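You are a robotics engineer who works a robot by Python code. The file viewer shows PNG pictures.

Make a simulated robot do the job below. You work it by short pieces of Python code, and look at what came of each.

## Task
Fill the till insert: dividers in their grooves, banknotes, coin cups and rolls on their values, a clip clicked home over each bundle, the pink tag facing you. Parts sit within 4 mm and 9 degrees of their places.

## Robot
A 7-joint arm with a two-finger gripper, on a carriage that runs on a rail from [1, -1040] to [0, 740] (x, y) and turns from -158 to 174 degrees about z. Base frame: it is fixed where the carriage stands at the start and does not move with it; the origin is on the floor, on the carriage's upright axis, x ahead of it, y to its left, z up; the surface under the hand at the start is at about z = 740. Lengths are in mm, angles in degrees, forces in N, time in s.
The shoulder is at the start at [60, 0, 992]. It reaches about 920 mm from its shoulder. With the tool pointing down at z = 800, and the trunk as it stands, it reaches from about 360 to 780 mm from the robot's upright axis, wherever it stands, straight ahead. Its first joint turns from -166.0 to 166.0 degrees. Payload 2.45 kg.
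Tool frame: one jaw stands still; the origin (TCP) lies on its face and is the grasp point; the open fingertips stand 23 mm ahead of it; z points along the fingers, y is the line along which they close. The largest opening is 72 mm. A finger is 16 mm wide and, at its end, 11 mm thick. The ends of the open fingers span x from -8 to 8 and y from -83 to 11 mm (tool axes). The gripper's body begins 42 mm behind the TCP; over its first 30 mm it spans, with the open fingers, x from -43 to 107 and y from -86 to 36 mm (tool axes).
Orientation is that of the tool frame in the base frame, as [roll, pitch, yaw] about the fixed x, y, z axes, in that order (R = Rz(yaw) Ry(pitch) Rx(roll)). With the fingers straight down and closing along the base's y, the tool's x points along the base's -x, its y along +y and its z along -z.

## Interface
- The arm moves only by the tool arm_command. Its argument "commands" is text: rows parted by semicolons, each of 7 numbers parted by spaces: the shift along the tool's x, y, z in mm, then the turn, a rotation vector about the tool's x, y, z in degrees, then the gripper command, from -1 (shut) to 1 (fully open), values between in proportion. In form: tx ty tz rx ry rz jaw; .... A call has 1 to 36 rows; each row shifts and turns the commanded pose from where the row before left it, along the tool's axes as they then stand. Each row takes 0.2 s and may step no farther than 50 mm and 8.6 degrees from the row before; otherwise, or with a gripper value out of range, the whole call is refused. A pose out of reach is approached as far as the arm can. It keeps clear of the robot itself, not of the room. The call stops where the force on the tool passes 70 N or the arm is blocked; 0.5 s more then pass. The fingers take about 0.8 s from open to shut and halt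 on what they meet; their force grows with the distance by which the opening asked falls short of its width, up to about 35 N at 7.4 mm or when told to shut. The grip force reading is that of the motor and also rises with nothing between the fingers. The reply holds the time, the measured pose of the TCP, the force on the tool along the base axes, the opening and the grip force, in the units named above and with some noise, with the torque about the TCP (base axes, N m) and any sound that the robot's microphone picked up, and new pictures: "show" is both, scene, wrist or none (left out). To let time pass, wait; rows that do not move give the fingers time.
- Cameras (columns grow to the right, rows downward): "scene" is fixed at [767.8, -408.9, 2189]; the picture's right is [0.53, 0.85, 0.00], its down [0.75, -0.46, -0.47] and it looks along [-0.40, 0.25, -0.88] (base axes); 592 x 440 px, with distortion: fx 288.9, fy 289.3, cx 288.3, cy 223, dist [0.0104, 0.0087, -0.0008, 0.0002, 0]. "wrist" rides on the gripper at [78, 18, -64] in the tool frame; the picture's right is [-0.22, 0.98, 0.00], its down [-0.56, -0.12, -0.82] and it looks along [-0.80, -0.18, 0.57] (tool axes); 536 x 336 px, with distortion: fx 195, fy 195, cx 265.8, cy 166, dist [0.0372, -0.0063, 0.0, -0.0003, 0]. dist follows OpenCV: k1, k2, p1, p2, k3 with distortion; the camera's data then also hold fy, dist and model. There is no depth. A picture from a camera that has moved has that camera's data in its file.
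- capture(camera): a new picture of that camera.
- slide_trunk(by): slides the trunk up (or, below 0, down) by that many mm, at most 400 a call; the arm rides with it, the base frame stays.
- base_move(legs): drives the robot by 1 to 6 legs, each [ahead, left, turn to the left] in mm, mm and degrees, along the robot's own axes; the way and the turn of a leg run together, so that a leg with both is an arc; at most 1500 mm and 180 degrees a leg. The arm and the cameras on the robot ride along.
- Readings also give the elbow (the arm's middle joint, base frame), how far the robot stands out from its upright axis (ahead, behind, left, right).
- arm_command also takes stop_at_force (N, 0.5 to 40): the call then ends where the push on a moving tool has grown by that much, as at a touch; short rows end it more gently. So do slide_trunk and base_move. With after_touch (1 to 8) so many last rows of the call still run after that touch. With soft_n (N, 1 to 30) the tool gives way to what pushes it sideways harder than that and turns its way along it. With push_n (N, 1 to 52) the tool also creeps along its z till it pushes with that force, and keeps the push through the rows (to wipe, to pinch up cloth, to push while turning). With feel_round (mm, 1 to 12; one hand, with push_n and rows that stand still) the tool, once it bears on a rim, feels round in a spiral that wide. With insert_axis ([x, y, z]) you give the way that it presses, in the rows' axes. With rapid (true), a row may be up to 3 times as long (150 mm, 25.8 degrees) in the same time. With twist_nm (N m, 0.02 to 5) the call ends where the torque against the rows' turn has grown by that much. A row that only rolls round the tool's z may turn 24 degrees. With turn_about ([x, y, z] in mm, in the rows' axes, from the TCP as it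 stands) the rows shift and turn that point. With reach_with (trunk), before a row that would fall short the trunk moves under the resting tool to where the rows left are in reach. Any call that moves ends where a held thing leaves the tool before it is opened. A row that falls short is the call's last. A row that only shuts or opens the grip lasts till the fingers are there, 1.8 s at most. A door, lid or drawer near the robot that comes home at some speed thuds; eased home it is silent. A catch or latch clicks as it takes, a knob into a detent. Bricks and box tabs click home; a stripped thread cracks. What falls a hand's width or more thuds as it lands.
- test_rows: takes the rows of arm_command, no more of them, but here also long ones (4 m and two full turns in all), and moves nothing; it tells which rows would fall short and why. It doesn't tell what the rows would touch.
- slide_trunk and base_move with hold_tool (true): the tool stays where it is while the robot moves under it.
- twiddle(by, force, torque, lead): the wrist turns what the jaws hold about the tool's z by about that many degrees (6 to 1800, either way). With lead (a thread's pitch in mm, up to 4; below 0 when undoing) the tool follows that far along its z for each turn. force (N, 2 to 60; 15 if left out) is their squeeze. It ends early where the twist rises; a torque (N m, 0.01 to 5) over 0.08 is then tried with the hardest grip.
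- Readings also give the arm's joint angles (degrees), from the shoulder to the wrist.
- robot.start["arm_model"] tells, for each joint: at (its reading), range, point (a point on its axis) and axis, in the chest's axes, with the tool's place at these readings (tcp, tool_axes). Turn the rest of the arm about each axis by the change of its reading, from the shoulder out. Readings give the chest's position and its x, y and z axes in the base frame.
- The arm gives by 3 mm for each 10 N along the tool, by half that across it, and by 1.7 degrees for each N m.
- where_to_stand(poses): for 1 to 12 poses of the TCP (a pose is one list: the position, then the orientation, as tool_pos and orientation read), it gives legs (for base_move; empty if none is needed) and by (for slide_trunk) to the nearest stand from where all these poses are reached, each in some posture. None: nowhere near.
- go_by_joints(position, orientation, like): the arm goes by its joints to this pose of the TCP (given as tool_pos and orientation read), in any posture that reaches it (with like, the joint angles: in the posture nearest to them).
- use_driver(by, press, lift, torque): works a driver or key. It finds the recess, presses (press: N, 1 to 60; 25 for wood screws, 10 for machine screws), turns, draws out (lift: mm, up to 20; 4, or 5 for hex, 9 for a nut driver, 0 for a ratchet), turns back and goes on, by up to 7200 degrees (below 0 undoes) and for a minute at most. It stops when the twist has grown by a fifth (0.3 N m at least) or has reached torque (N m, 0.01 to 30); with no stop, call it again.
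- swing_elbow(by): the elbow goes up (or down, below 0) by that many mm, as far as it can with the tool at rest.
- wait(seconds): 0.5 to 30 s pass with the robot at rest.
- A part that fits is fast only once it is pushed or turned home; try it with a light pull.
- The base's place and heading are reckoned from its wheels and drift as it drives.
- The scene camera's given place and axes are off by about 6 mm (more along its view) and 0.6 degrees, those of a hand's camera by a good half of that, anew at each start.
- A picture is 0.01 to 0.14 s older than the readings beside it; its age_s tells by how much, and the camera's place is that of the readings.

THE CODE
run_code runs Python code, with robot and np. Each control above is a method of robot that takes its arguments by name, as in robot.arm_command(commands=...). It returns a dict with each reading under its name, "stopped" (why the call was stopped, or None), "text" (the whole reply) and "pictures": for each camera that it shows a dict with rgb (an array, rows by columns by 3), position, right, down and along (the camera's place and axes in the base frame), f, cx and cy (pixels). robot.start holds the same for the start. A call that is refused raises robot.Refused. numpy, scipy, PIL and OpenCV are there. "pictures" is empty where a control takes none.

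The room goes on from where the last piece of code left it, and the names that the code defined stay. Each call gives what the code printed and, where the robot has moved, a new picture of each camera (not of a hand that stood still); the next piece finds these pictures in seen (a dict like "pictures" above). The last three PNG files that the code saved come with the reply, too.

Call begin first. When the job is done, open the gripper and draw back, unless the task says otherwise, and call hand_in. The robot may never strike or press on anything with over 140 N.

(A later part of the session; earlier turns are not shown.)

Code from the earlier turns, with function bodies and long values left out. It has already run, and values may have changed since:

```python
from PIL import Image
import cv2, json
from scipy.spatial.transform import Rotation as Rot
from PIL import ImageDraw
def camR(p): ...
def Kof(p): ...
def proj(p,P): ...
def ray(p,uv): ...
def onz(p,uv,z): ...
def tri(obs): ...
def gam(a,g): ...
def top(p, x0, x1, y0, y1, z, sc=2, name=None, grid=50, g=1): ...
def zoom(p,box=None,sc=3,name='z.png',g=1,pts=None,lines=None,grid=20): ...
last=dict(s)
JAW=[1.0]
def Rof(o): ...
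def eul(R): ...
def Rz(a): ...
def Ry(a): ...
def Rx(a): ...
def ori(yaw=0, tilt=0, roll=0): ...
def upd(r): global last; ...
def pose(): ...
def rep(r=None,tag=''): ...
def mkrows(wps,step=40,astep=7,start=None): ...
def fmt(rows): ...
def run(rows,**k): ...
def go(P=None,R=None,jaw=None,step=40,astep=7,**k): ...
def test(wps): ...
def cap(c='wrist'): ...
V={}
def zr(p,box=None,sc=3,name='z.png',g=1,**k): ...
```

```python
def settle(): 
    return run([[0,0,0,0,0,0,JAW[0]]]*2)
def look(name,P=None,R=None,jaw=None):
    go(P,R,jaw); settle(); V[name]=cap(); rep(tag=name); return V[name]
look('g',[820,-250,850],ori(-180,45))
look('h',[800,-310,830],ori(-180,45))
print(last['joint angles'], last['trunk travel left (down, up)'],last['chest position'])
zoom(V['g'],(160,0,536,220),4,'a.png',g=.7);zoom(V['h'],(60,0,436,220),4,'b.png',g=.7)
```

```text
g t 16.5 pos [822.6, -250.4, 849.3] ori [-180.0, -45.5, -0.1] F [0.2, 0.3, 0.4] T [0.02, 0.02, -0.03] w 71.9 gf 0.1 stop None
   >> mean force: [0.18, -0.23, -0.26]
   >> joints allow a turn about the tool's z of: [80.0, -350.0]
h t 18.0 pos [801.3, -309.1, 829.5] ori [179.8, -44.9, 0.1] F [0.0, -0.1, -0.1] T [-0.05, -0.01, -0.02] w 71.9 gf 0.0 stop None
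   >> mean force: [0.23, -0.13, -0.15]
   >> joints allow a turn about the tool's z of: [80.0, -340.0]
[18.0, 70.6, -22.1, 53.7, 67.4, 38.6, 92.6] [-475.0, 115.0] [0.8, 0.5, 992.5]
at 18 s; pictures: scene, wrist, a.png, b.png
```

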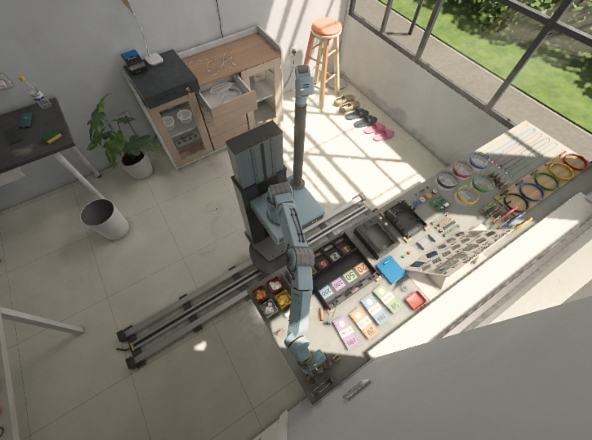

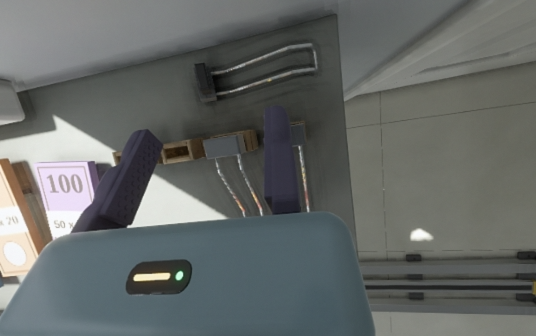

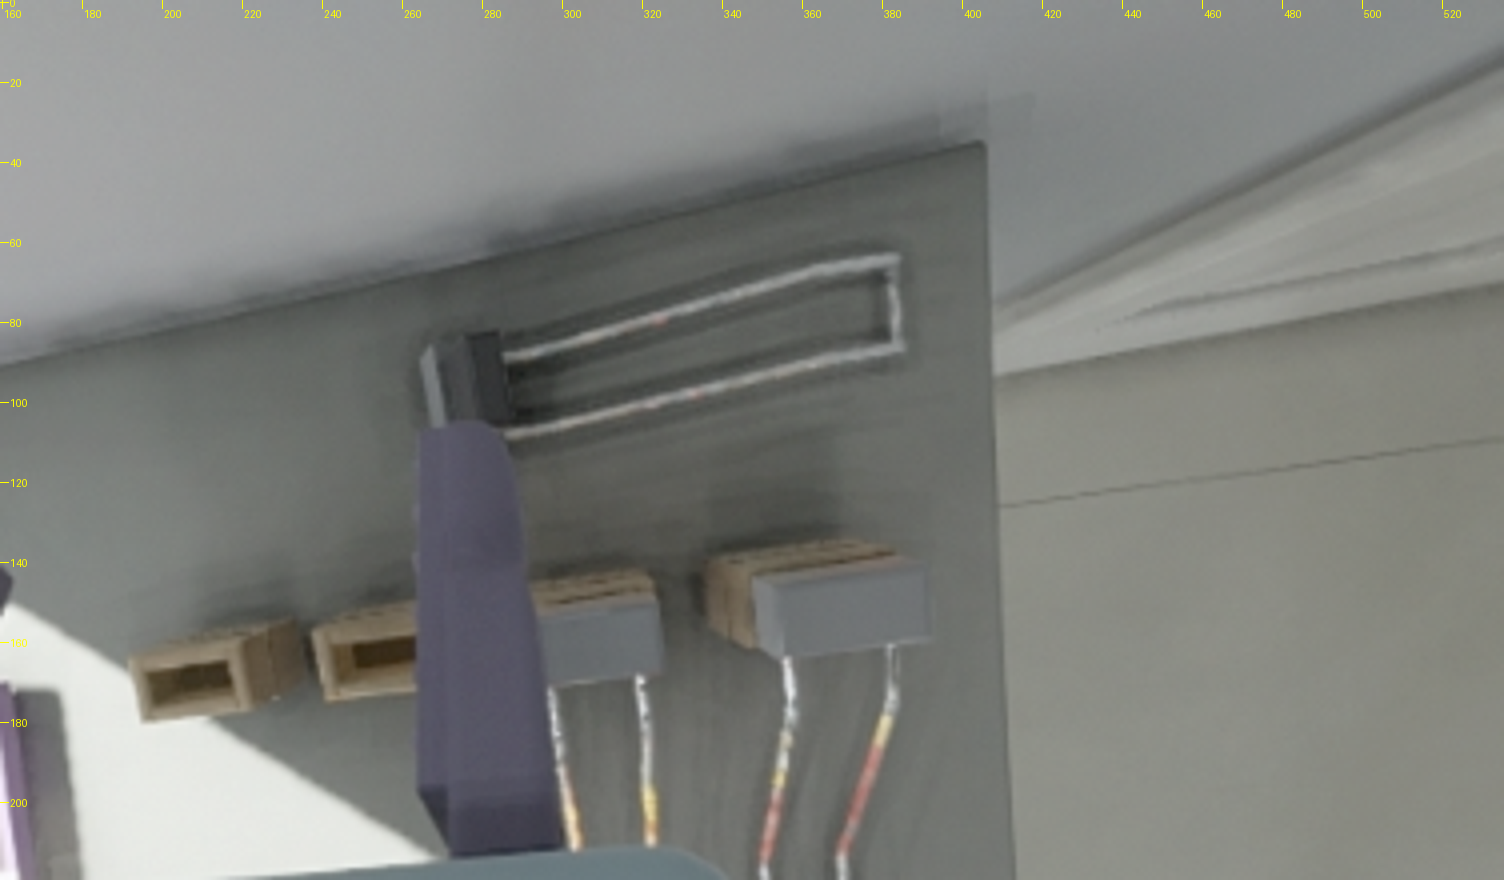

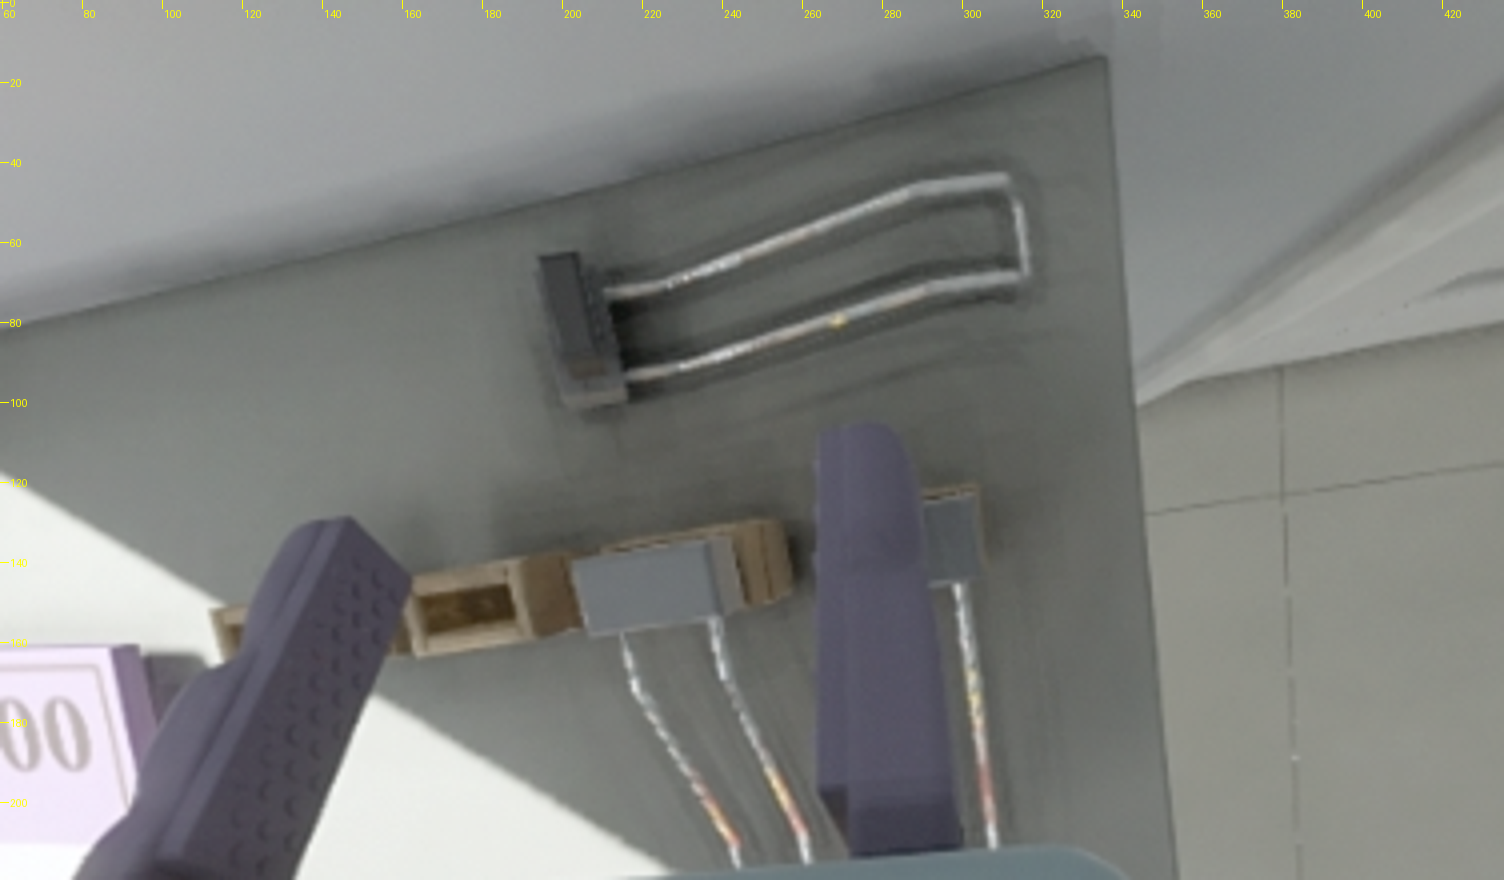

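```python
def orl(yaw,tilt=0,lean=0): return Ry(-lean)@ori(yaw,tilt)
go([760,-250,900],ori(-180,40))
go([740,-200,900],orl(-90,0,20))
look('i',[780,-225,835],orl(-90,0,22))
look('j',[720,-260,830],orl(-70,-5,15))
go([680,-150,900],orl(-120,20,15))
look('k',[690,-100,840],ori(-180,30))
zoom(V['i'],(160,0,536,220),4,'a.png',g=.7);zoom(V['j'],(160,0,536,220),4,'b.png',g=.7);zoom(V['k'],(100,0,476,220),4,'c.png',g=1)
```

```text
i t 23.9 pos [779.7, -224.8, 833.2] ori [157.8, 0.2, 89.9] F [0.8, 0.0, 0.2] T [0.01, -0.03, -0.03] w 71.9 gf 0.0 stop None
   >> mean force: [-0.08, -0.14, -0.32]
   >> joints allow a turn about the tool's z of: [150.0, -250.0]
j t 25.6 pos [718.5, -257.3, 829.1] ori [165.6, 9.6, 108.4] F [-0.1, -0.2, -0.1] T [0.02, 0.02, 0.0] w 71.9 gf 0.0 stop None
   >> mean force: [0.03, -0.12, 0.05]
   >> joints allow a turn about the tool's z of: [180.0, -230.0]
k t 30.4 pos [688.4, -98.3, 839.2] ori [179.8, -30.3, 0.4] F [0.9, 0.9, 0.2] T [0.0, 0.01, -0.04] w 71.9 gf 0.1 stop None
   >> mean force: [0.06, 0.41, -0.26]
   >> joints allow a turn about the tool's z of: [80.0, -360.0]
at 30 s; pictures: scene, wrist, a.png, b.png, c.png
```

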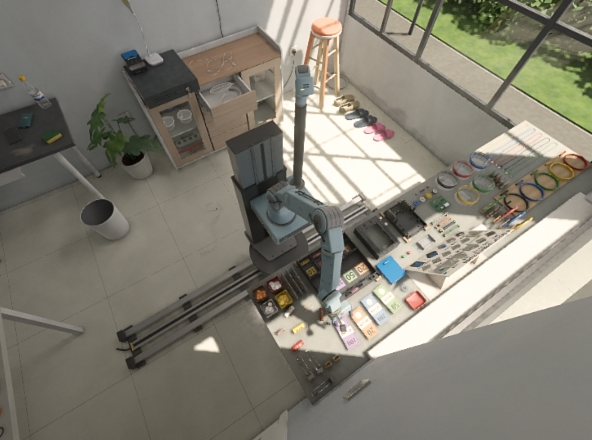

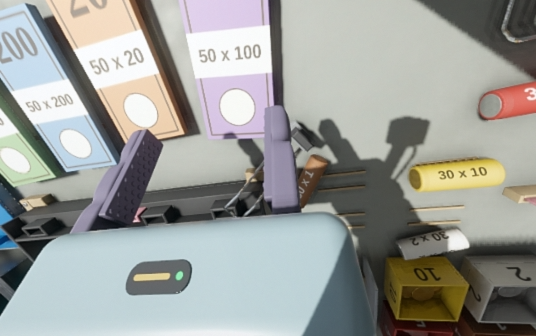

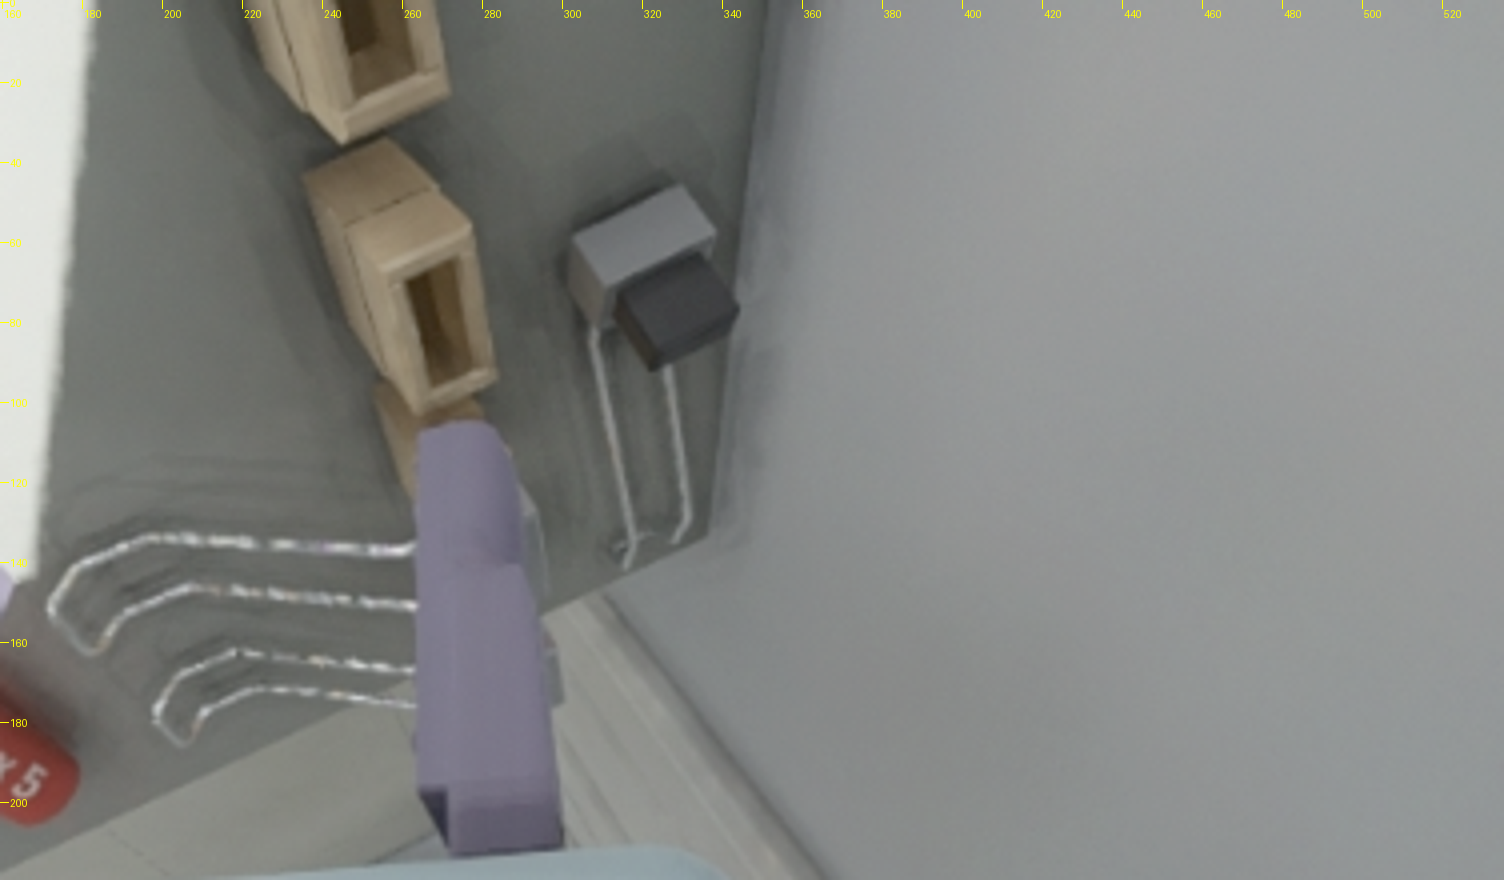

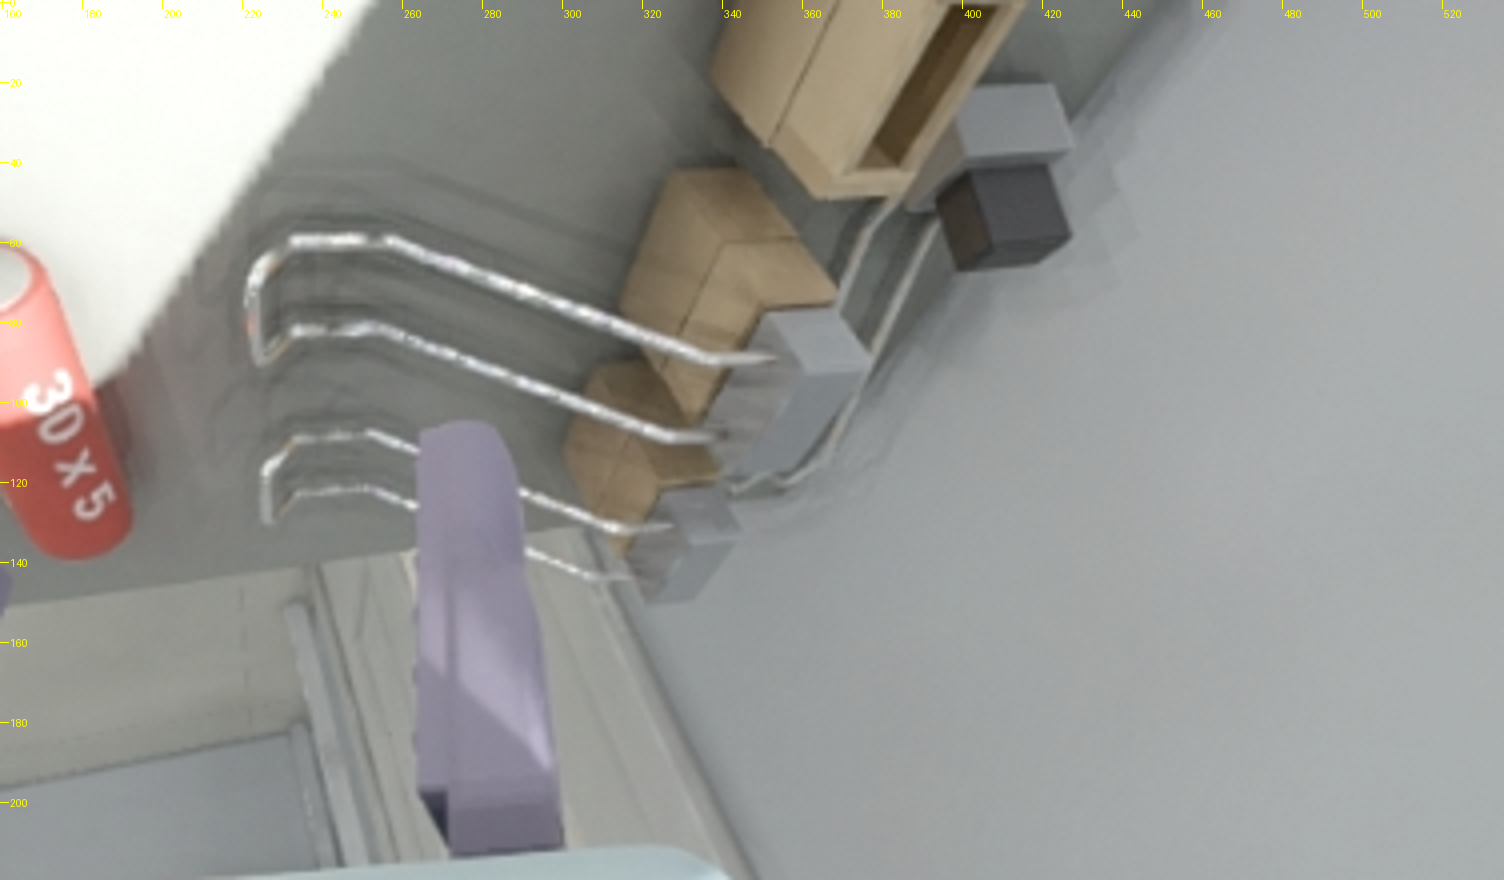

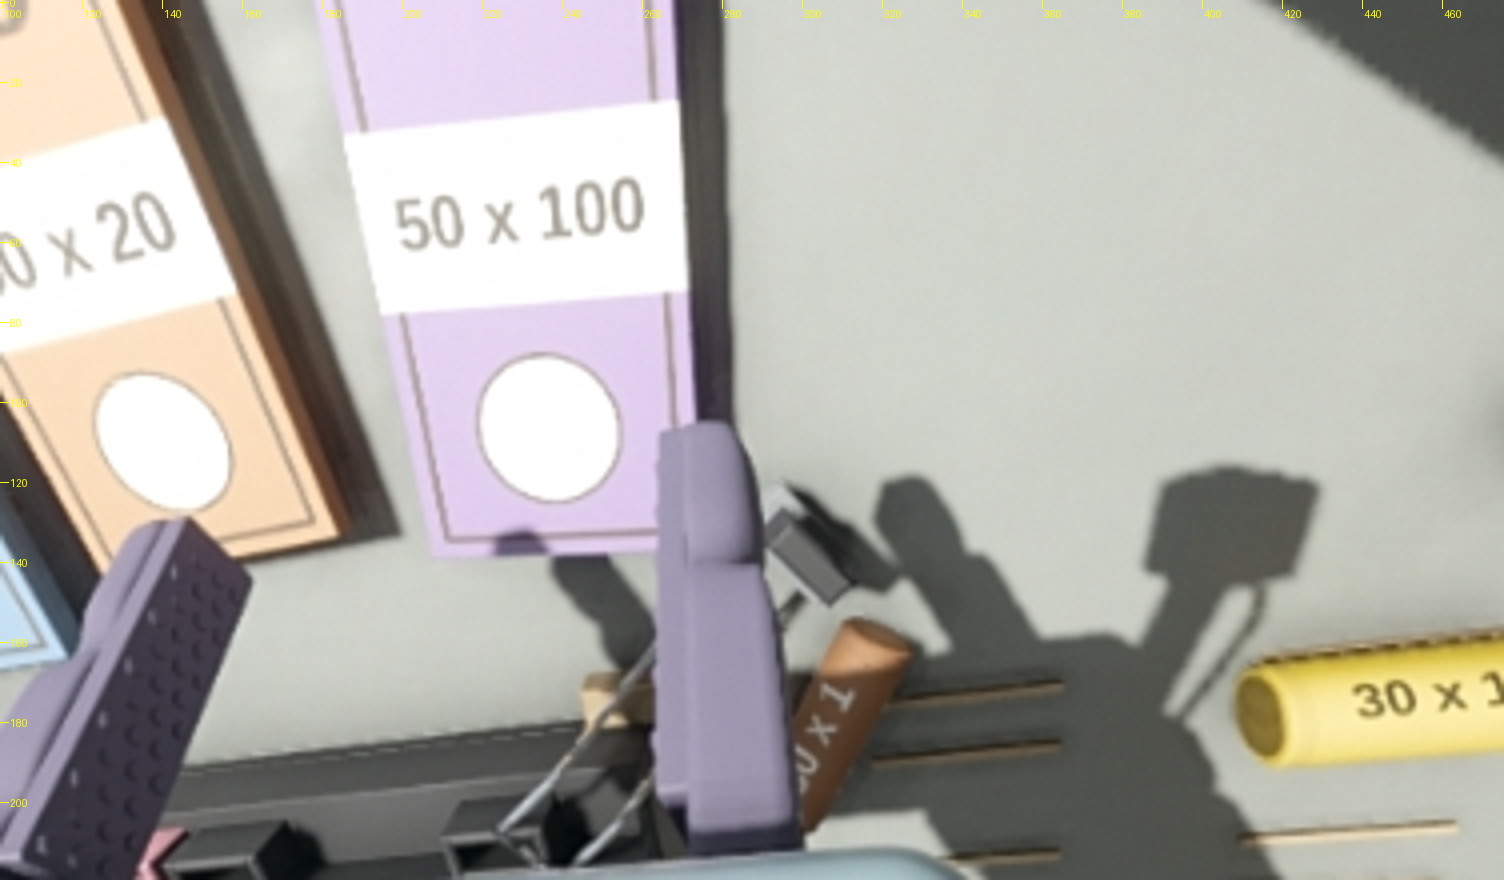

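```python
go([650,-60,890],ori(-180,30))
look('t1',[600,110,860],ori(-180,35))
look('t2',[500,130,850],ori(-180,40))
look('t3',[410,110,850],ori(-180,45))
go([450,80,900],ori(-140,20))
look('t4',[500,0,880],ori(-90,30))
look('t5',[440,110,860],ori(-90,15))
go([500,50,900],ori(-40,20))
look('t6',[520,30,880],ori(0,30))
look('t7',[430,20,860],ori(10,20))
look('t8',[480,130,880],ori(80,30))
def sheet(names,name,box=(0,0,536,230),sc=1.5,g=.7,cols=2):
    ims=[zoom(V[n],box,sc,None,g) for n in names]
    w,h=ims[0].size; rows=(len(ims)+cols-1)//cols
    o=Image.new('RGB',(w*cols,h*rows))
    for i,im in enumerate(ims):
        ImageDraw.Draw(im).text((w-40,h-14),names[i],fill=(255,0,0)); o.paste(im,((i%cols)*w,(i//cols)*h))
    o.save(name)
sheet(['t%d'%i for i in range(1,9)],'a.png')
```

```text
t1 t 33.3 pos [603.8, 110.3, 859.4] ori [-179.9, -34.8, -0.2] F [0.9, -0.1, -0.8] T [0.0, -0.03, -0.01] w 71.9 gf 0.1 stop None
   >> mean force: [-0.02, -0.56, -0.17]
   >> joints allow a turn about the tool's z of: [140.0, -270.0]
t2 t 34.8 pos [498.2, 127.6, 847.6] ori [179.8, -39.9, 0.2] F [-0.2, 0.1, 0.2] T [0.0, 0.02, 0.03] w 71.9 gf 0.1 stop None
   >> mean force: [-0.29, 0.11, 0.06]
   >> joints allow a turn about the tool's z of: [140.0, -260.0]
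t3 t 36.1 pos [450.5, 119.0, 848.8] ori [179.7, -42.5, 0.1] F [0.6, -0.6, -0.3] T [0.01, -0.01, 0.02] w 71.9 gf 0.0 stop None
   >> mean force: [0.2, 0.17, 0.16]
   >> joints allow a turn about the tool's z of: [140.0, -260.0]
t4 t 40.4 pos [500.7, 1.5, 879.1] ori [179.7, -30.4, 90.0] F [-1.0, -0.6, 0.3] T [0.07, 0.0, 0.03] w 71.9 gf 0.0 stop None
   >> mean force: [-0.2, 0.06, -0.16]
   >> joints allow a turn about the tool's z of: [230.0, -290.0]
t5 t 42.1 pos [438.1, 109.9, 860.3] ori [-179.9, -14.8, 90.2] F [-0.6, 0.6, 0.0] T [0.03, 0.01, -0.02] w 71.9 gf 0.1 stop None
   >> mean force: [-0.29, 0.05, -0.21]
   >> joints allow a turn about the tool's z of: [220.0, -320.0]
t6 t 46.4 pos [521.5, 30.2, 880.6] ori [180.0, -30.3, 180.0] F [0.2, -0.2, 0.7] T [0.02, 0.03, 0.0] w 71.9 gf 0.0 stop None
   >> mean force: [0.07, 0.13, -0.16]
   >> joints allow a turn about the tool's z of: [300.0, -180.0]
t7 t 48.1 pos [428.6, 20.6, 859.3] ori [-180.0, -19.8, -170.2] F [-0.6, 1.1, -0.6] T [0.01, 0.0, 0.02] w 71.9 gf 0.1 stop None
   >> mean force: [0.01, -0.22, -0.12]
   >> joints allow a turn about the tool's z of: [330.0, -190.0]
t8 t 51.2 pos [479.6, 130.8, 881.0] ori [-179.8, -30.0, -99.9] F [-0.7, 0.7, 0.8] T [-0.01, 0.01, 0.03] w 71.9 gf 0.1 stop None
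   >> mean force: [0.12, -0.28, 0.03]
   >> joints allow a turn about the tool's z of: [360.0, -130.0]
at 51 s; pictures: scene, wrist, a.png
```

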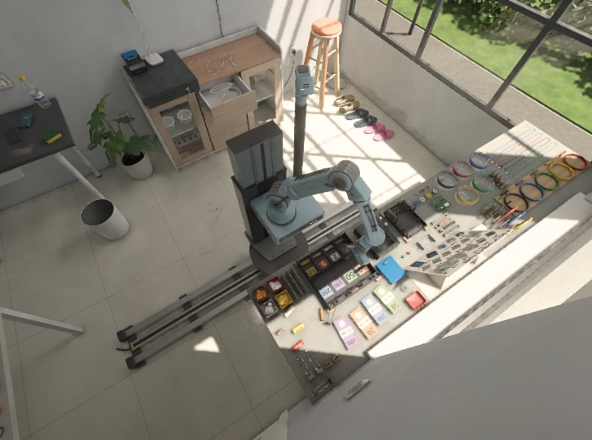

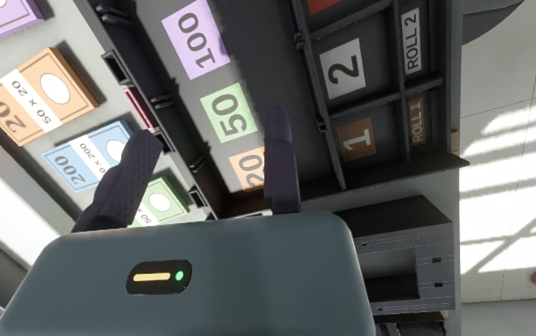

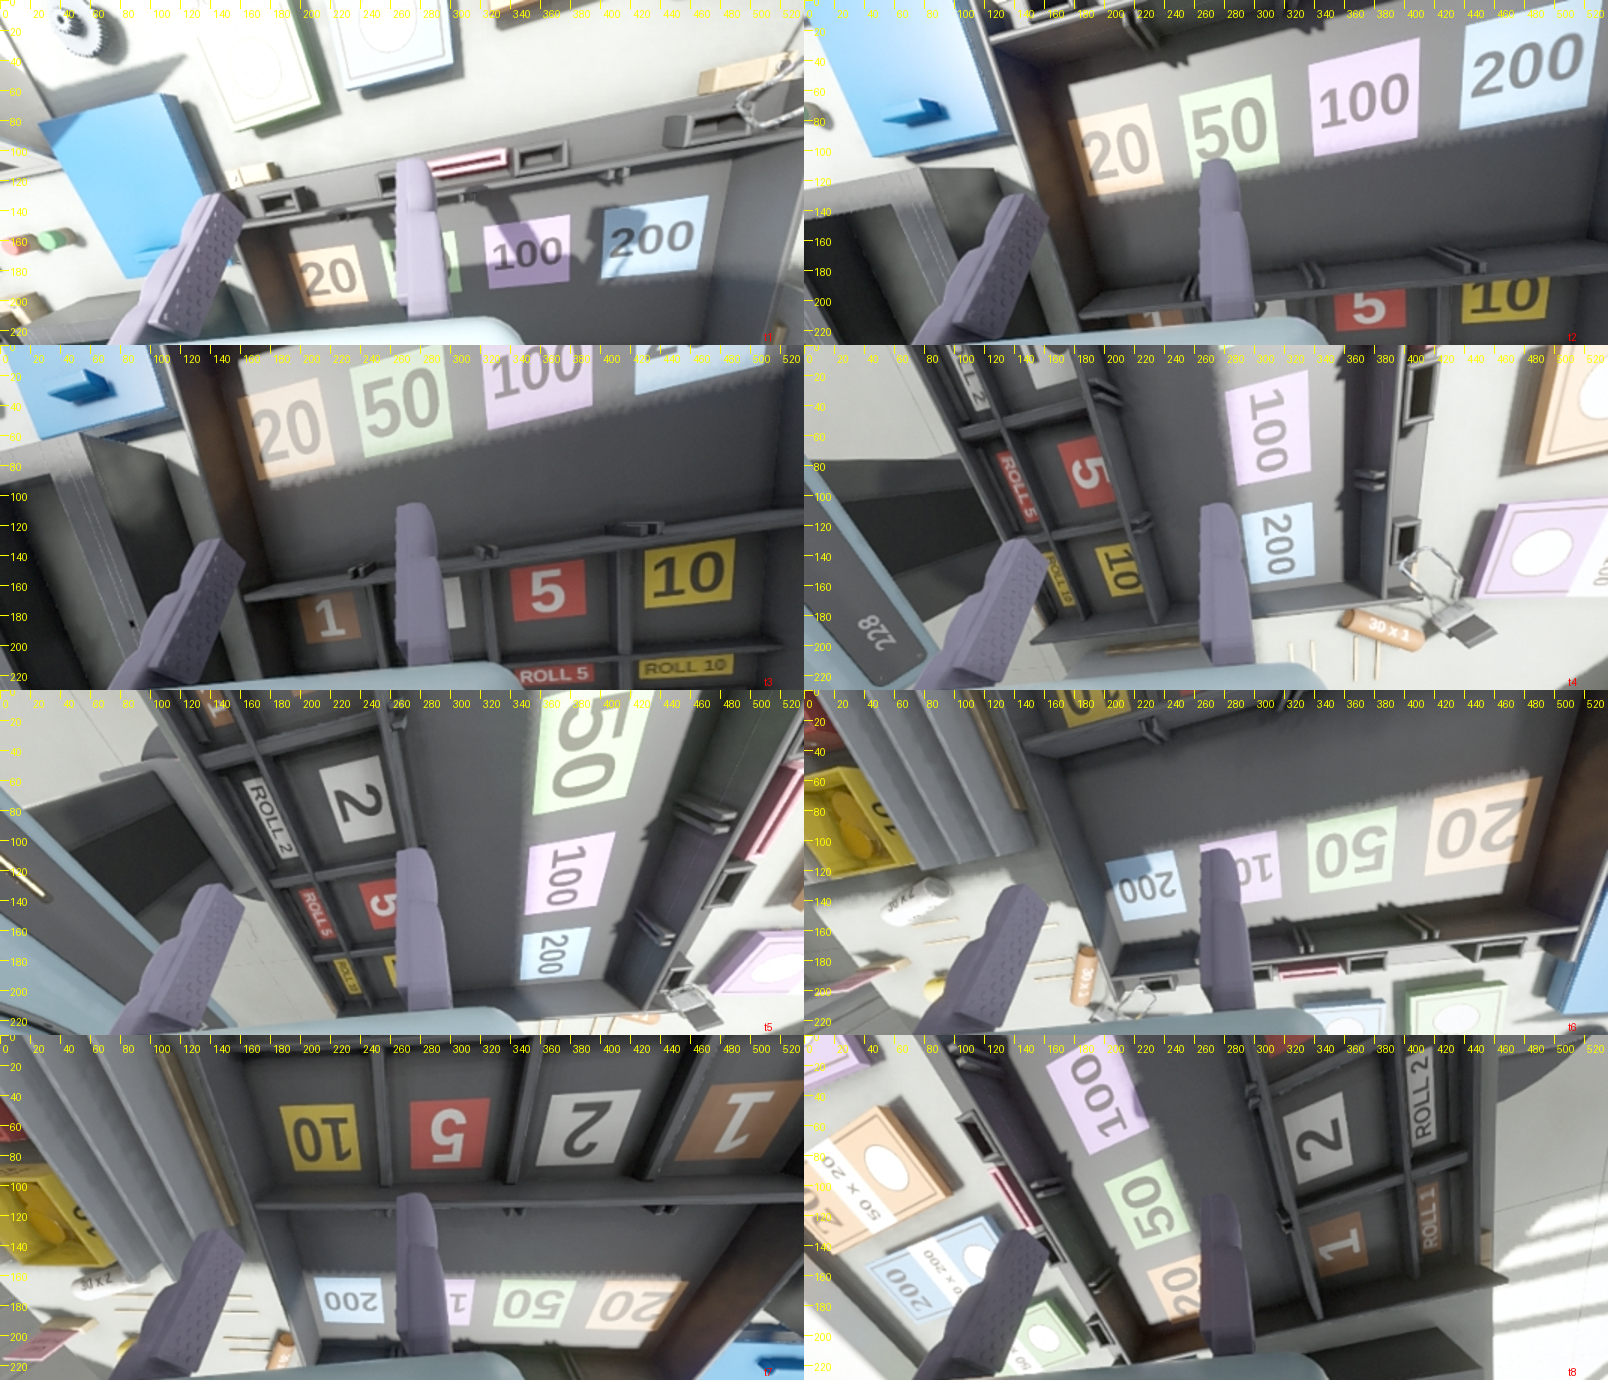

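```python
for n,p in V.items():
    t,R=p['tool']; print(n,np.round(R.T@(p['position']-t),1),np.round(R.T@p['along'],3),np.round(R.T@p['right'],3))
ims=[top(V[n],310,640,-100,260,743,1.4,None,50,.7) for n in ['t1','t2','t3','t4','t5','t6','t7','t8','e']]
w,h=ims[0].size;o=Image.new('RGB',(w*3,h*3))
for i,im in enumerate(ims): o.paste(im,((i%3)*w,(i//3)*h))
o.save('a.png')
```

```text
a [ 78.1  17.7 -61.5] [-0.8   -0.179  0.573] [-0.218  0.976  0.002]
b [ 79.   17.  -63.5] [-0.799 -0.179  0.574] [-0.218  0.976  0.001]
c [ 77.5  18.8 -63. ] [-0.798 -0.179  0.576] [-0.219  0.976 -0.   ]
d [ 78.1  17.3 -63.1] [-0.797 -0.179  0.577] [-0.22   0.975 -0.002]
e [ 77.7  18.3 -62. ] [-0.8   -0.178  0.574] [-0.22   0.976 -0.003]
f [ 77.   17.7 -62.7] [-0.8   -0.178  0.573] [-0.218  0.976 -0.002]
g [ 77.   15.3 -63.4] [-0.799 -0.179  0.574] [-0.218  0.976  0.001]
h [ 76.9  16.4 -63.5] [-0.8   -0.179  0.573] [-0.219  0.976 -0.001]
i [ 78.1  17.  -63.1] [-0.799 -0.178  0.574] [-0.217  0.976  0.   ]
j [ 78.2  16.4 -62. ] [-0.8   -0.177  0.573] [-0.215  0.977  0.001]
k [ 78.5  17.1 -62.8] [-0.801 -0.179  0.572] [-0.218  0.976  0.001]
t1 [ 77.7  18.7 -62.8] [-0.8   -0.179  0.573] [-0.218  0.976 -0.   ]
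t2 [ 77.8  16.3 -63. ] [-0.799 -0.178  0.574] [-0.217  0.976 -0.   ]
t3 [ 77.9  17.7 -65. ] [-0.801 -0.176  0.573] [-0.215  0.977 -0.   ]
t4 [ 77.4  14.7 -61.5] [-0.802 -0.178  0.571] [-0.217  0.976  0.001]
t5 [ 76.9  18.  -61.1] [-0.799 -0.179  0.574] [-0.219  0.976 -0.001]
t6 [ 79.1  17.6 -63.2] [-0.799 -0.177  0.574] [-0.216  0.976  0.001]
t7 [ 77.1  17.6 -62. ] [-0.798 -0.179  0.575] [-0.217  0.976  0.001]
t8 [ 78.1  18.  -61.7] [-0.8   -0.178  0.573] [-0.216  0.976  0.002]
at 51 s; pictures: a.png
```

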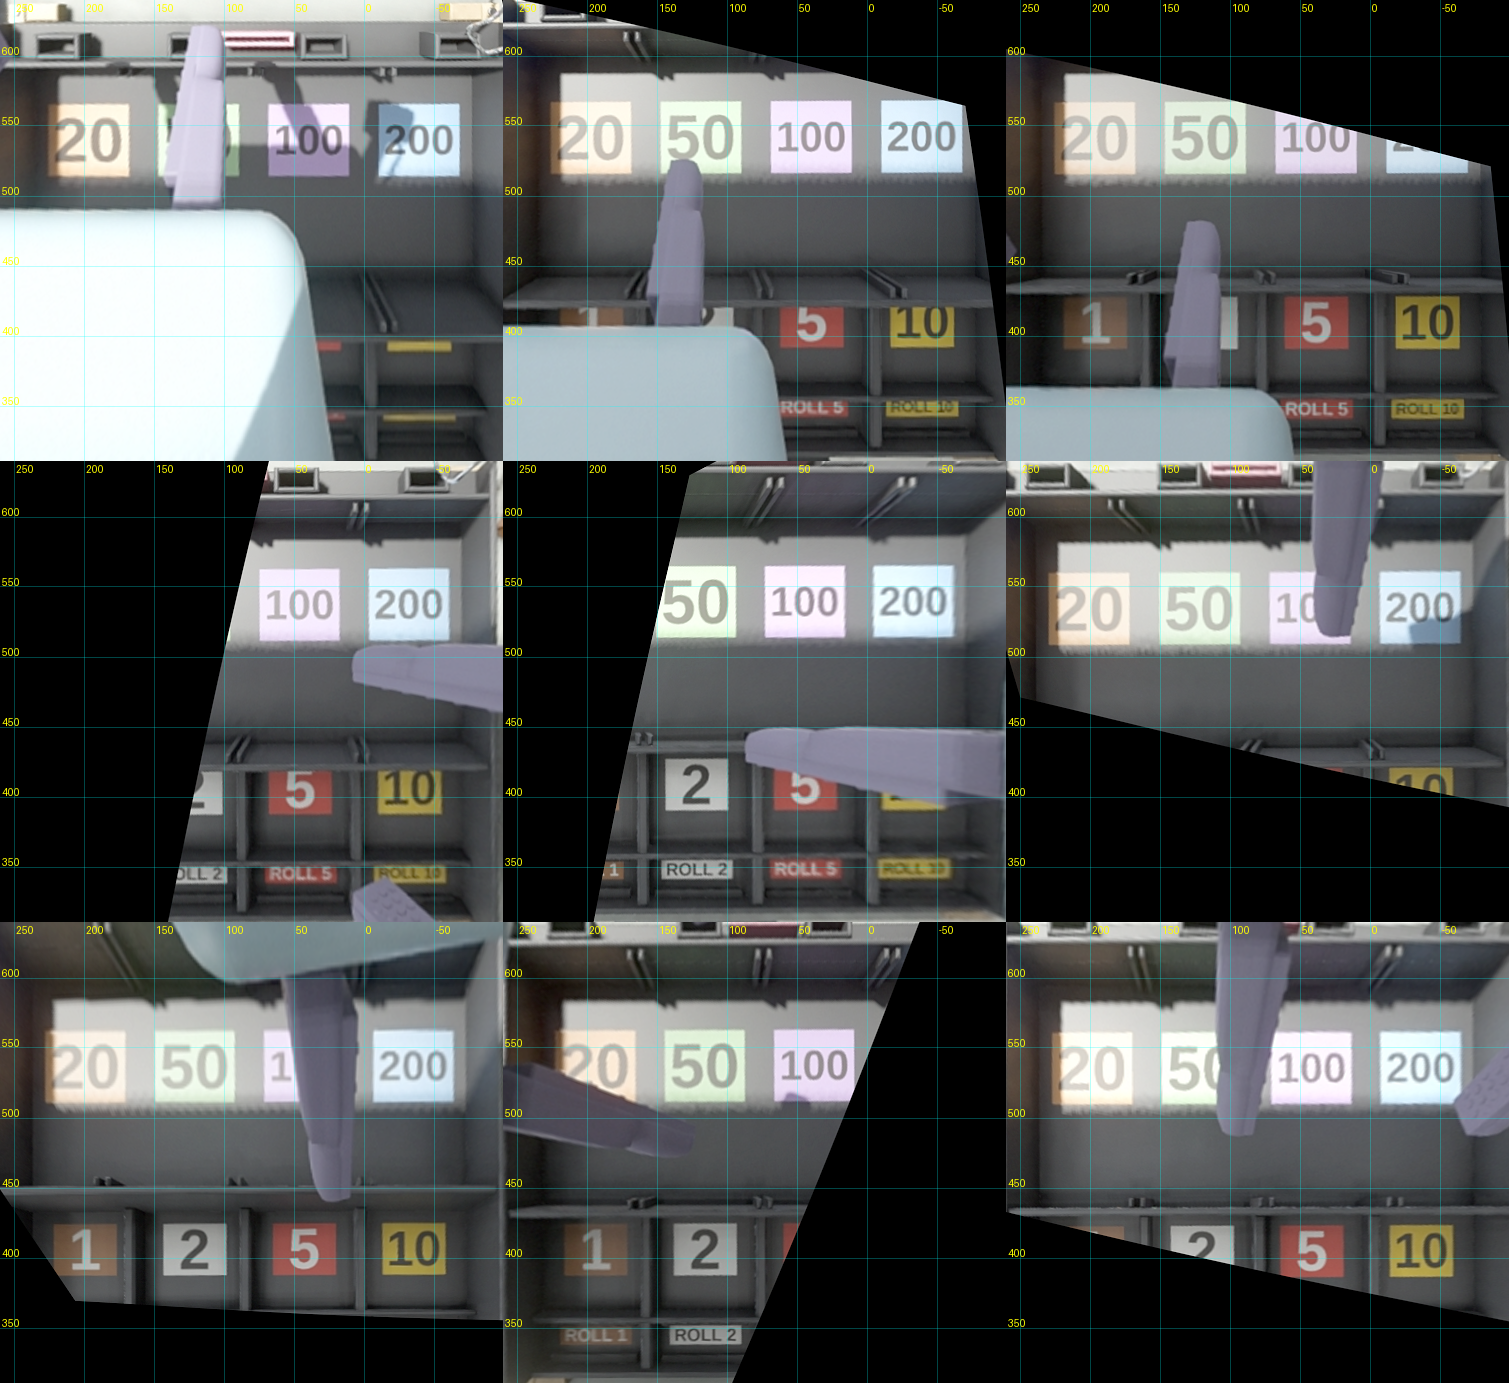

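```python
A=[];B=[]
for i in range(10):
    r=robot.capture(camera='wrist'); p=r['pictures']['wrist']
    A.append(list(p['position'])+list(p['along'])); 
    if 'tool_pos' in r: B.append(list(r['tool_pos'])+list(r['orientation'])+list(r['joint angles']))
print(r.keys()); print(np.round(np.mean(A,0),3),np.round(np.std(A,0),4))
if B: print(np.round(np.array(B),2))
B=[]
for i in range(10):
    r=run([[0,0,0,0,0,0,1]]); B.append(list(r['tool_pos'])+list(r['orientation'])+list(r['joint angles'])+[r['time_s']])
np.set_printoptions(suppress=True,linewidth=200)
print(np.round(np.array(B),2))
```

```text
dict_keys(['stopped', 'text', 'taken', 'pictures'])
[ 4.553e+02  9.770e+01  9.734e+02  2.470e-01  3.700e-01 -8.960e-01] [0. 0. 0. 0. 0. 0.]
[[ 479.6  130.7  881.  -179.8  -30.   -99.9  -36.    38.4  -12.5  109.4  -37.8   61.4  -55.9   51.5]
 [ 479.6  130.7  881.  -179.8  -30.   -99.9  -36.    38.4  -12.5  109.4  -37.8   61.4  -55.9   51.8]
 [ 479.6  130.7  881.  -179.8  -30.   -99.9  -36.    38.4  -12.5  109.4  -37.8   61.4  -55.9   52.1]
 [ 479.6  130.7  881.  -179.8  -30.   -99.9  -36.    38.4  -12.5  109.4  -37.8   61.4  -55.9   52.4]
 [ 479.6  130.7  881.  -179.8  -30.   -99.9  -36.    38.4  -12.5  109.4  -37.8   61.4  -55.9   52.7]
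 [ 479.6  130.7  881.  -179.8  -30.   -99.9  -36.    38.4  -12.5  109.4  -37.8   61.4  -55.9   53. ]
 [ 479.6  130.7  881.  -179.8  -30.   -99.9  -36.    38.4  -12.5  109.4  -37.8   61.4  -55.9   53.3]
 [ 479.6  130.7  881.  -179.8  -30.   -99.9  -36.    38.4  -12.5  109.4  -37.8   61.4  -55.9   53.6]
 [ 479.6  130.7  881.  -179.8  -30.   -99.9  -36.    38.4  -12.5  109.4  -37.8   61.4  -55.9   53.9]
 [ 479.6  130.7  881.  -179.8  -30.   -99.9  -36.    38.4  -12.5  109.4  -37.8   61.4  -55.9   54.2]]
at 54 s; pictures: scene, wrist
```

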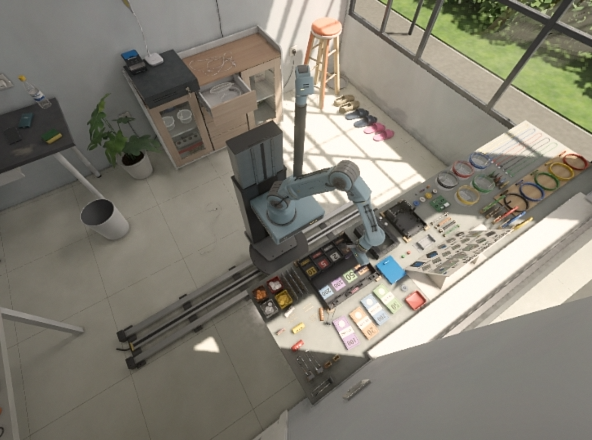

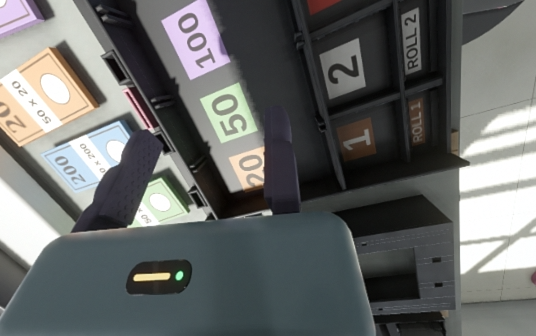

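```python
from scipy.optimize import least_squares
from scipy import ndimage as ndi
# mask of robot in wrist picture (open jaws)
MASK=np.ones((336,536),np.uint8)
cv2.fillPoly(MASK,[np.array([(258,100),(292,100),(305,208),(350,212),(368,250),(380,336),(0,336),(0,300),(35,235),(68,228),(95,175),(125,125),(152,124),(168,145),(135,222),(258,208)])],0)
def rect(p,xc,yc,hx,hy,z,sc=3,mask=MASK):
    xs=xc+hx-np.arange(int(2*hx*sc)+1)/sc; ys=yc+hy-np.arange(int(2*hy*sc)+1)/sc
    X,Y=np.meshgrid(xs,ys,indexing='ij')
    uv=np.nan_to_num(proj(p,np.stack([X,Y,np.full_like(X,z)],-1)),nan=-99).astype(np.float32)
    a=cv2.remap(p['rgb'].astype(np.float32).mean(2),uv[...,0],uv[...,1],cv2.INTER_CUBIC)
    m=cv2.remap(mask,uv[...,0],uv[...,1],cv2.INTER_NEAREST)
    return a,m
def hp(a): return ndi.gaussian_filter(a,2)-ndi.gaussian_filter(a,10)
feats={'20':(538,197,'e'),'50':(538,120,'t7'),'100':(538,42,'t4'),'200':(538,-35,'t4'),'1':(407,197,'t8'),'2':(407,118,'t5'),'5':(407,42,'t7'),'10':(407,-35,'t7')}
obs=[]
for fn,(x,y,ref) in feats.items():
    hx,hy=(16,20) if x>500 else (14,14)
    T,m=rect(V[ref],x,y,hx+8,hy+8,743); T=hp(T)[24:-24,24:-24]
    for n in ['a','c','d','e','t1','t2','t3','t4','t5','t6','t7','t8']:
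        a,m=rect(V[n],x,y,hx+12,hy+12,743)
        if m[30:-30,30:-30].min()==0: continue
        r=cv2.matchTemplate(hp(a),T,cv2.TM_CCOEFF_NORMED); i,j=np.unravel_index(r.argmax(),r.shape)
        if r.max()<.8 or min(i,j)==0 or i==r.shape[0]-1 or j==r.shape[1]-1: continue
        di=.5*(r[i-1,j]-r[i+1,j])/(r[i-1,j]-2*r[i,j]+r[i+1,j]); dj=.5*(r[i,j-1]-r[i,j+1])/(r[i,j-1]-2*r[i,j]+r[i,j+1])
        P=np.array([x-(i+di-36)/3,y-(j+dj-36)/3,743]); obs.append((fn,n,proj(V[n],P))); print(fn,n,round(float(r.max()),2),np.round(P[:2]-[x,y],1))
TN=np.array([78,18,-64.]); 
RN=np.array([[-0.2182,0.9759,0],[-0.5597,-0.125,-0.8192],[-0.7995,-0.1788,0.5736]]); u_,_,vt=np.linalg.svd(RN); RN=u_@vt
def cor(p,c,mode='cam'):
    q=dict(p)
    if mode=='cam':
        Rc=camR(p); u_,_,vt=np.linalg.svd(Rc); Rc=u_@vt; R=Rc.T@RN; t=p['position']-R@TN
    else: t,R=p['tool']
    q['position']=t+R@(TN+c[:3]); M=(R@Rot.from_rotvec(np.radians(c[3:6])).as_matrix()@RN.T).T
    q['right'],q['down'],q['along']=M; return q
fl=list(feats)
for mode in ('cam','tool'):
    def res(x):
        out=[]
        C={n:cor(V[n],x[:6],mode) for n in set(o[1] for o in obs)}
        for fn,n,uv in obs:
            k=fl.index(fn); out+=list(proj(C[n],[x[7+2*k],x[8+2*k],x[6]])-uv)
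        return np.array(out)
    x0=np.r_[np.zeros(6),743,np.array([feats[f][:2] for f in fl]).ravel()]
    so=least_squares(res,x0); print(mode,np.round(so.x,2),np.sqrt(np.mean(so.fun**2)))
```

```text
20 e 1.0 [-0.  0.]
20 t1 0.98 [ 4.5 -1.8]
20 t2 0.99 [ 6.3 -1.3]
20 t3 0.99 [ 6.1 -1.9]
20 t6 0.99 [-0.9  2.2]
20 t7 0.99 [1.1 0.6]
50 t3 0.99 [ 5.1 -3.3]
50 t5 0.98 [2.7 1.2]
50 t6 0.99 [-1.9  0.7]
50 t7 1.0 [0. 0.]
50 t8 0.99 [ 0.7 -5. ]
100 t1 0.89 [ 2.8 -6.6]
100 t2 0.99 [ 5.  -6.3]
100 t4 1.0 [-0.  0.]
100 t5 0.99 [ 2.4 -1.6]
100 t8 1.0 [ 0.4 -8.4]
200 d 0.99 [-4.1 -5. ]
200 e 0.99 [-1.7 -4.1]
200 t1 0.94 [ 2.4 -7.3]
200 t2 0.99 [ 5.  -7.1]
200 t4 1.0 [-0.  0.]
200 t5 0.99 [ 2.2 -1. ]
200 t6 0.94 [-2.3 -3.8]
200 t7 0.98 [-0.5 -3.2]
1 t3 0.99 [3.4 2.5]
1 t7 0.99 [-0.1  5.4]
1 t8 1.0 [0. 0.]
2 t5 1.0 [-0. -0.]
2 t7 0.99 [-2.9 -0.8]
2 t8 0.99 [-2.8 -6.3]
5 e 0.99 [-1.6 -1.1]
5 t2 0.86 [ 4.2 -3.1]
5 t3 0.99 [ 3.1 -4.3]
5 t4 0.92 [-0.4  3. ]
5 t7 1.0 [0. 0.]
10 e 0.99 [-1.5 -1.1]
10 t2 0.94 [ 3.9 -3.7]
10 t3 0.99 [ 3.  -5.4]
10 t4 0.96 [-0.1  3.1]
10 t7 1.0 [-0.  0.]
cam [ -2.91  -0.43  -0.9   -0.04  -0.14   0.27 746.77 540.18 194.37 538.51 117.79 538.06  38.11 537.79 -37.63 410.04 198.47 407.17 115.24 409.2   41.5  408.9  -34.26] 0.6297561654825452
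tool [ -2.7   -0.91   0.24   0.14  -0.22  -0.01 747.17 540.21 194.1  539.05 118.21 539.17  38.3  539.43 -37.75 410.01 199.12 406.97 115.49 410.14  40.93 410.2  -34.79] 0.5300689518021108
at 54 s; pictures: none, as the robot has not moved
```

```python
def toolavg(p):
    Rc=camR(p); u_,_,vt=np.linalg.svd(Rc); Rc=u_@vt; R=Rc.T@RN; t=p['position']-R@TN
    t2,R2=p['tool']; return (t+t2)/2, Rot.from_matrix([R,R2]).mean().as_matrix()
def mkcam(p,t,R,c):
    q=dict(p); q['position']=t+R@(TN+c[:3]); M=(R@Rot.from_rotvec(np.radians(c[3:6])).as_matrix()@RN.T).T
    q['right'],q['down'],q['along']=M; q['tool']=(t,R); return q
vl=sorted(set(o[1] for o in obs)); TA={n:toolavg(V[n]) for n in vl}
def res(x):
    out=[];C={}
    for i,n in enumerate(vl):
        d=x[23+6*i:29+6*i]; t,R=TA[n]
        C[n]=mkcam(V[n],t+d[:3],Rot.from_rotvec(np.radians(d[3:])).as_matrix()@R,x[:6]); out+=list(d[:3]/.5)+list(d[3:]/.08)
    for fn,n,uv in obs:
        k=fl.index(fn); out+=list((proj(C[n],[x[7+2*k],x[8+2*k],x[6]])-uv)/.15)
    out+=list(x[:3]/2.5)+list(x[3:6]/.3)
    return np.array(out)
x0=np.r_[np.zeros(6),743,np.array([feats[f][:2] for f in fl]).ravel(),np.zeros(6*len(vl))]
so=least_squares(res,x0); print(np.round(so.x[:23],2),np.sqrt(np.mean(so.fun**2)))
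print(np.round(np.sqrt(np.diag(np.linalg.inv(so.jac.T@so.jac)))[:9],2))
print(np.round(so.x[23:].reshape(-1,6),2))
CAL=so.x[:6].copy()
C={n:mkcam(p,*toolavg(p),CAL) for n,p in V.items()}
for i,n in enumerate(vl):
    d=so.x[23+6*i:29+6*i]; t,R=TA[n]; C[n]=mkcam(V[n],t+d[:3],Rot.from_rotvec(np.radians(d[3:])).as_matrix()@R,CAL)
def snap(name):
    V[name]=cap(); C[name]=mkcam(V[name],*toolavg(V[name]),CAL); return C[name]
def look(name,P=None,R=None,jaw=None):
    go(P,R,jaw); settle(); snap(name); rep(tag=name); return C[name]
def stack(ims,name,cols=1):
    w=max(i.size[0] for i in ims);h=max(i.size[1] for i in ims); o=Image.new('RGB',(w*cols,h*((len(ims)+cols-1)//cols)))
    for i,im in enumerate(ims): o.paste(im,((i%cols)*w,(i//cols)*h))
    o.save(name)
stack([top(C[n],575,630,-95,255,790,4,None,10,.7) for n in ['c','d','t1','t4','t6','t8']],'a.png')
```

```text
[ -2.58  -0.6   -0.9    0.06  -0.16   0.14 747.04 540.32 194.7  539.18 118.1  538.7   37.93 538.48 -38.06 409.71 199.23 406.79 115.25 409.49  41.22 409.35 -34.67] 0.38854508911368457
[0.74 0.29 1.18 0.08 0.06 0.11 1.29 0.33 0.34]
[[-0.01 -0.13  0.11 -0.02  0.    0.  ]
 [ 0.06  0.37 -0.23  0.05 -0.01 -0.06]
 [-0.42 -0.13 -0.2   0.01  0.02  0.03]
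 [-0.2   0.3   0.41  0.01 -0.02 -0.03]
 [ 0.54  0.61  0.35  0.05 -0.04  0.06]
 [ 0.36 -0.53 -0.17 -0.05 -0.04 -0.01]
 [ 0.28 -0.22  0.24 -0.03 -0.04 -0.04]
 [-0.06  0.12 -0.49 -0.01  0.01  0.01]
 [-0.55 -0.34 -0.04 -0.01  0.01  0.04]
 [ 0.01 -0.06  0.03 -0.01 -0.    0.02]]
at 54 s; pictures: a.png
```

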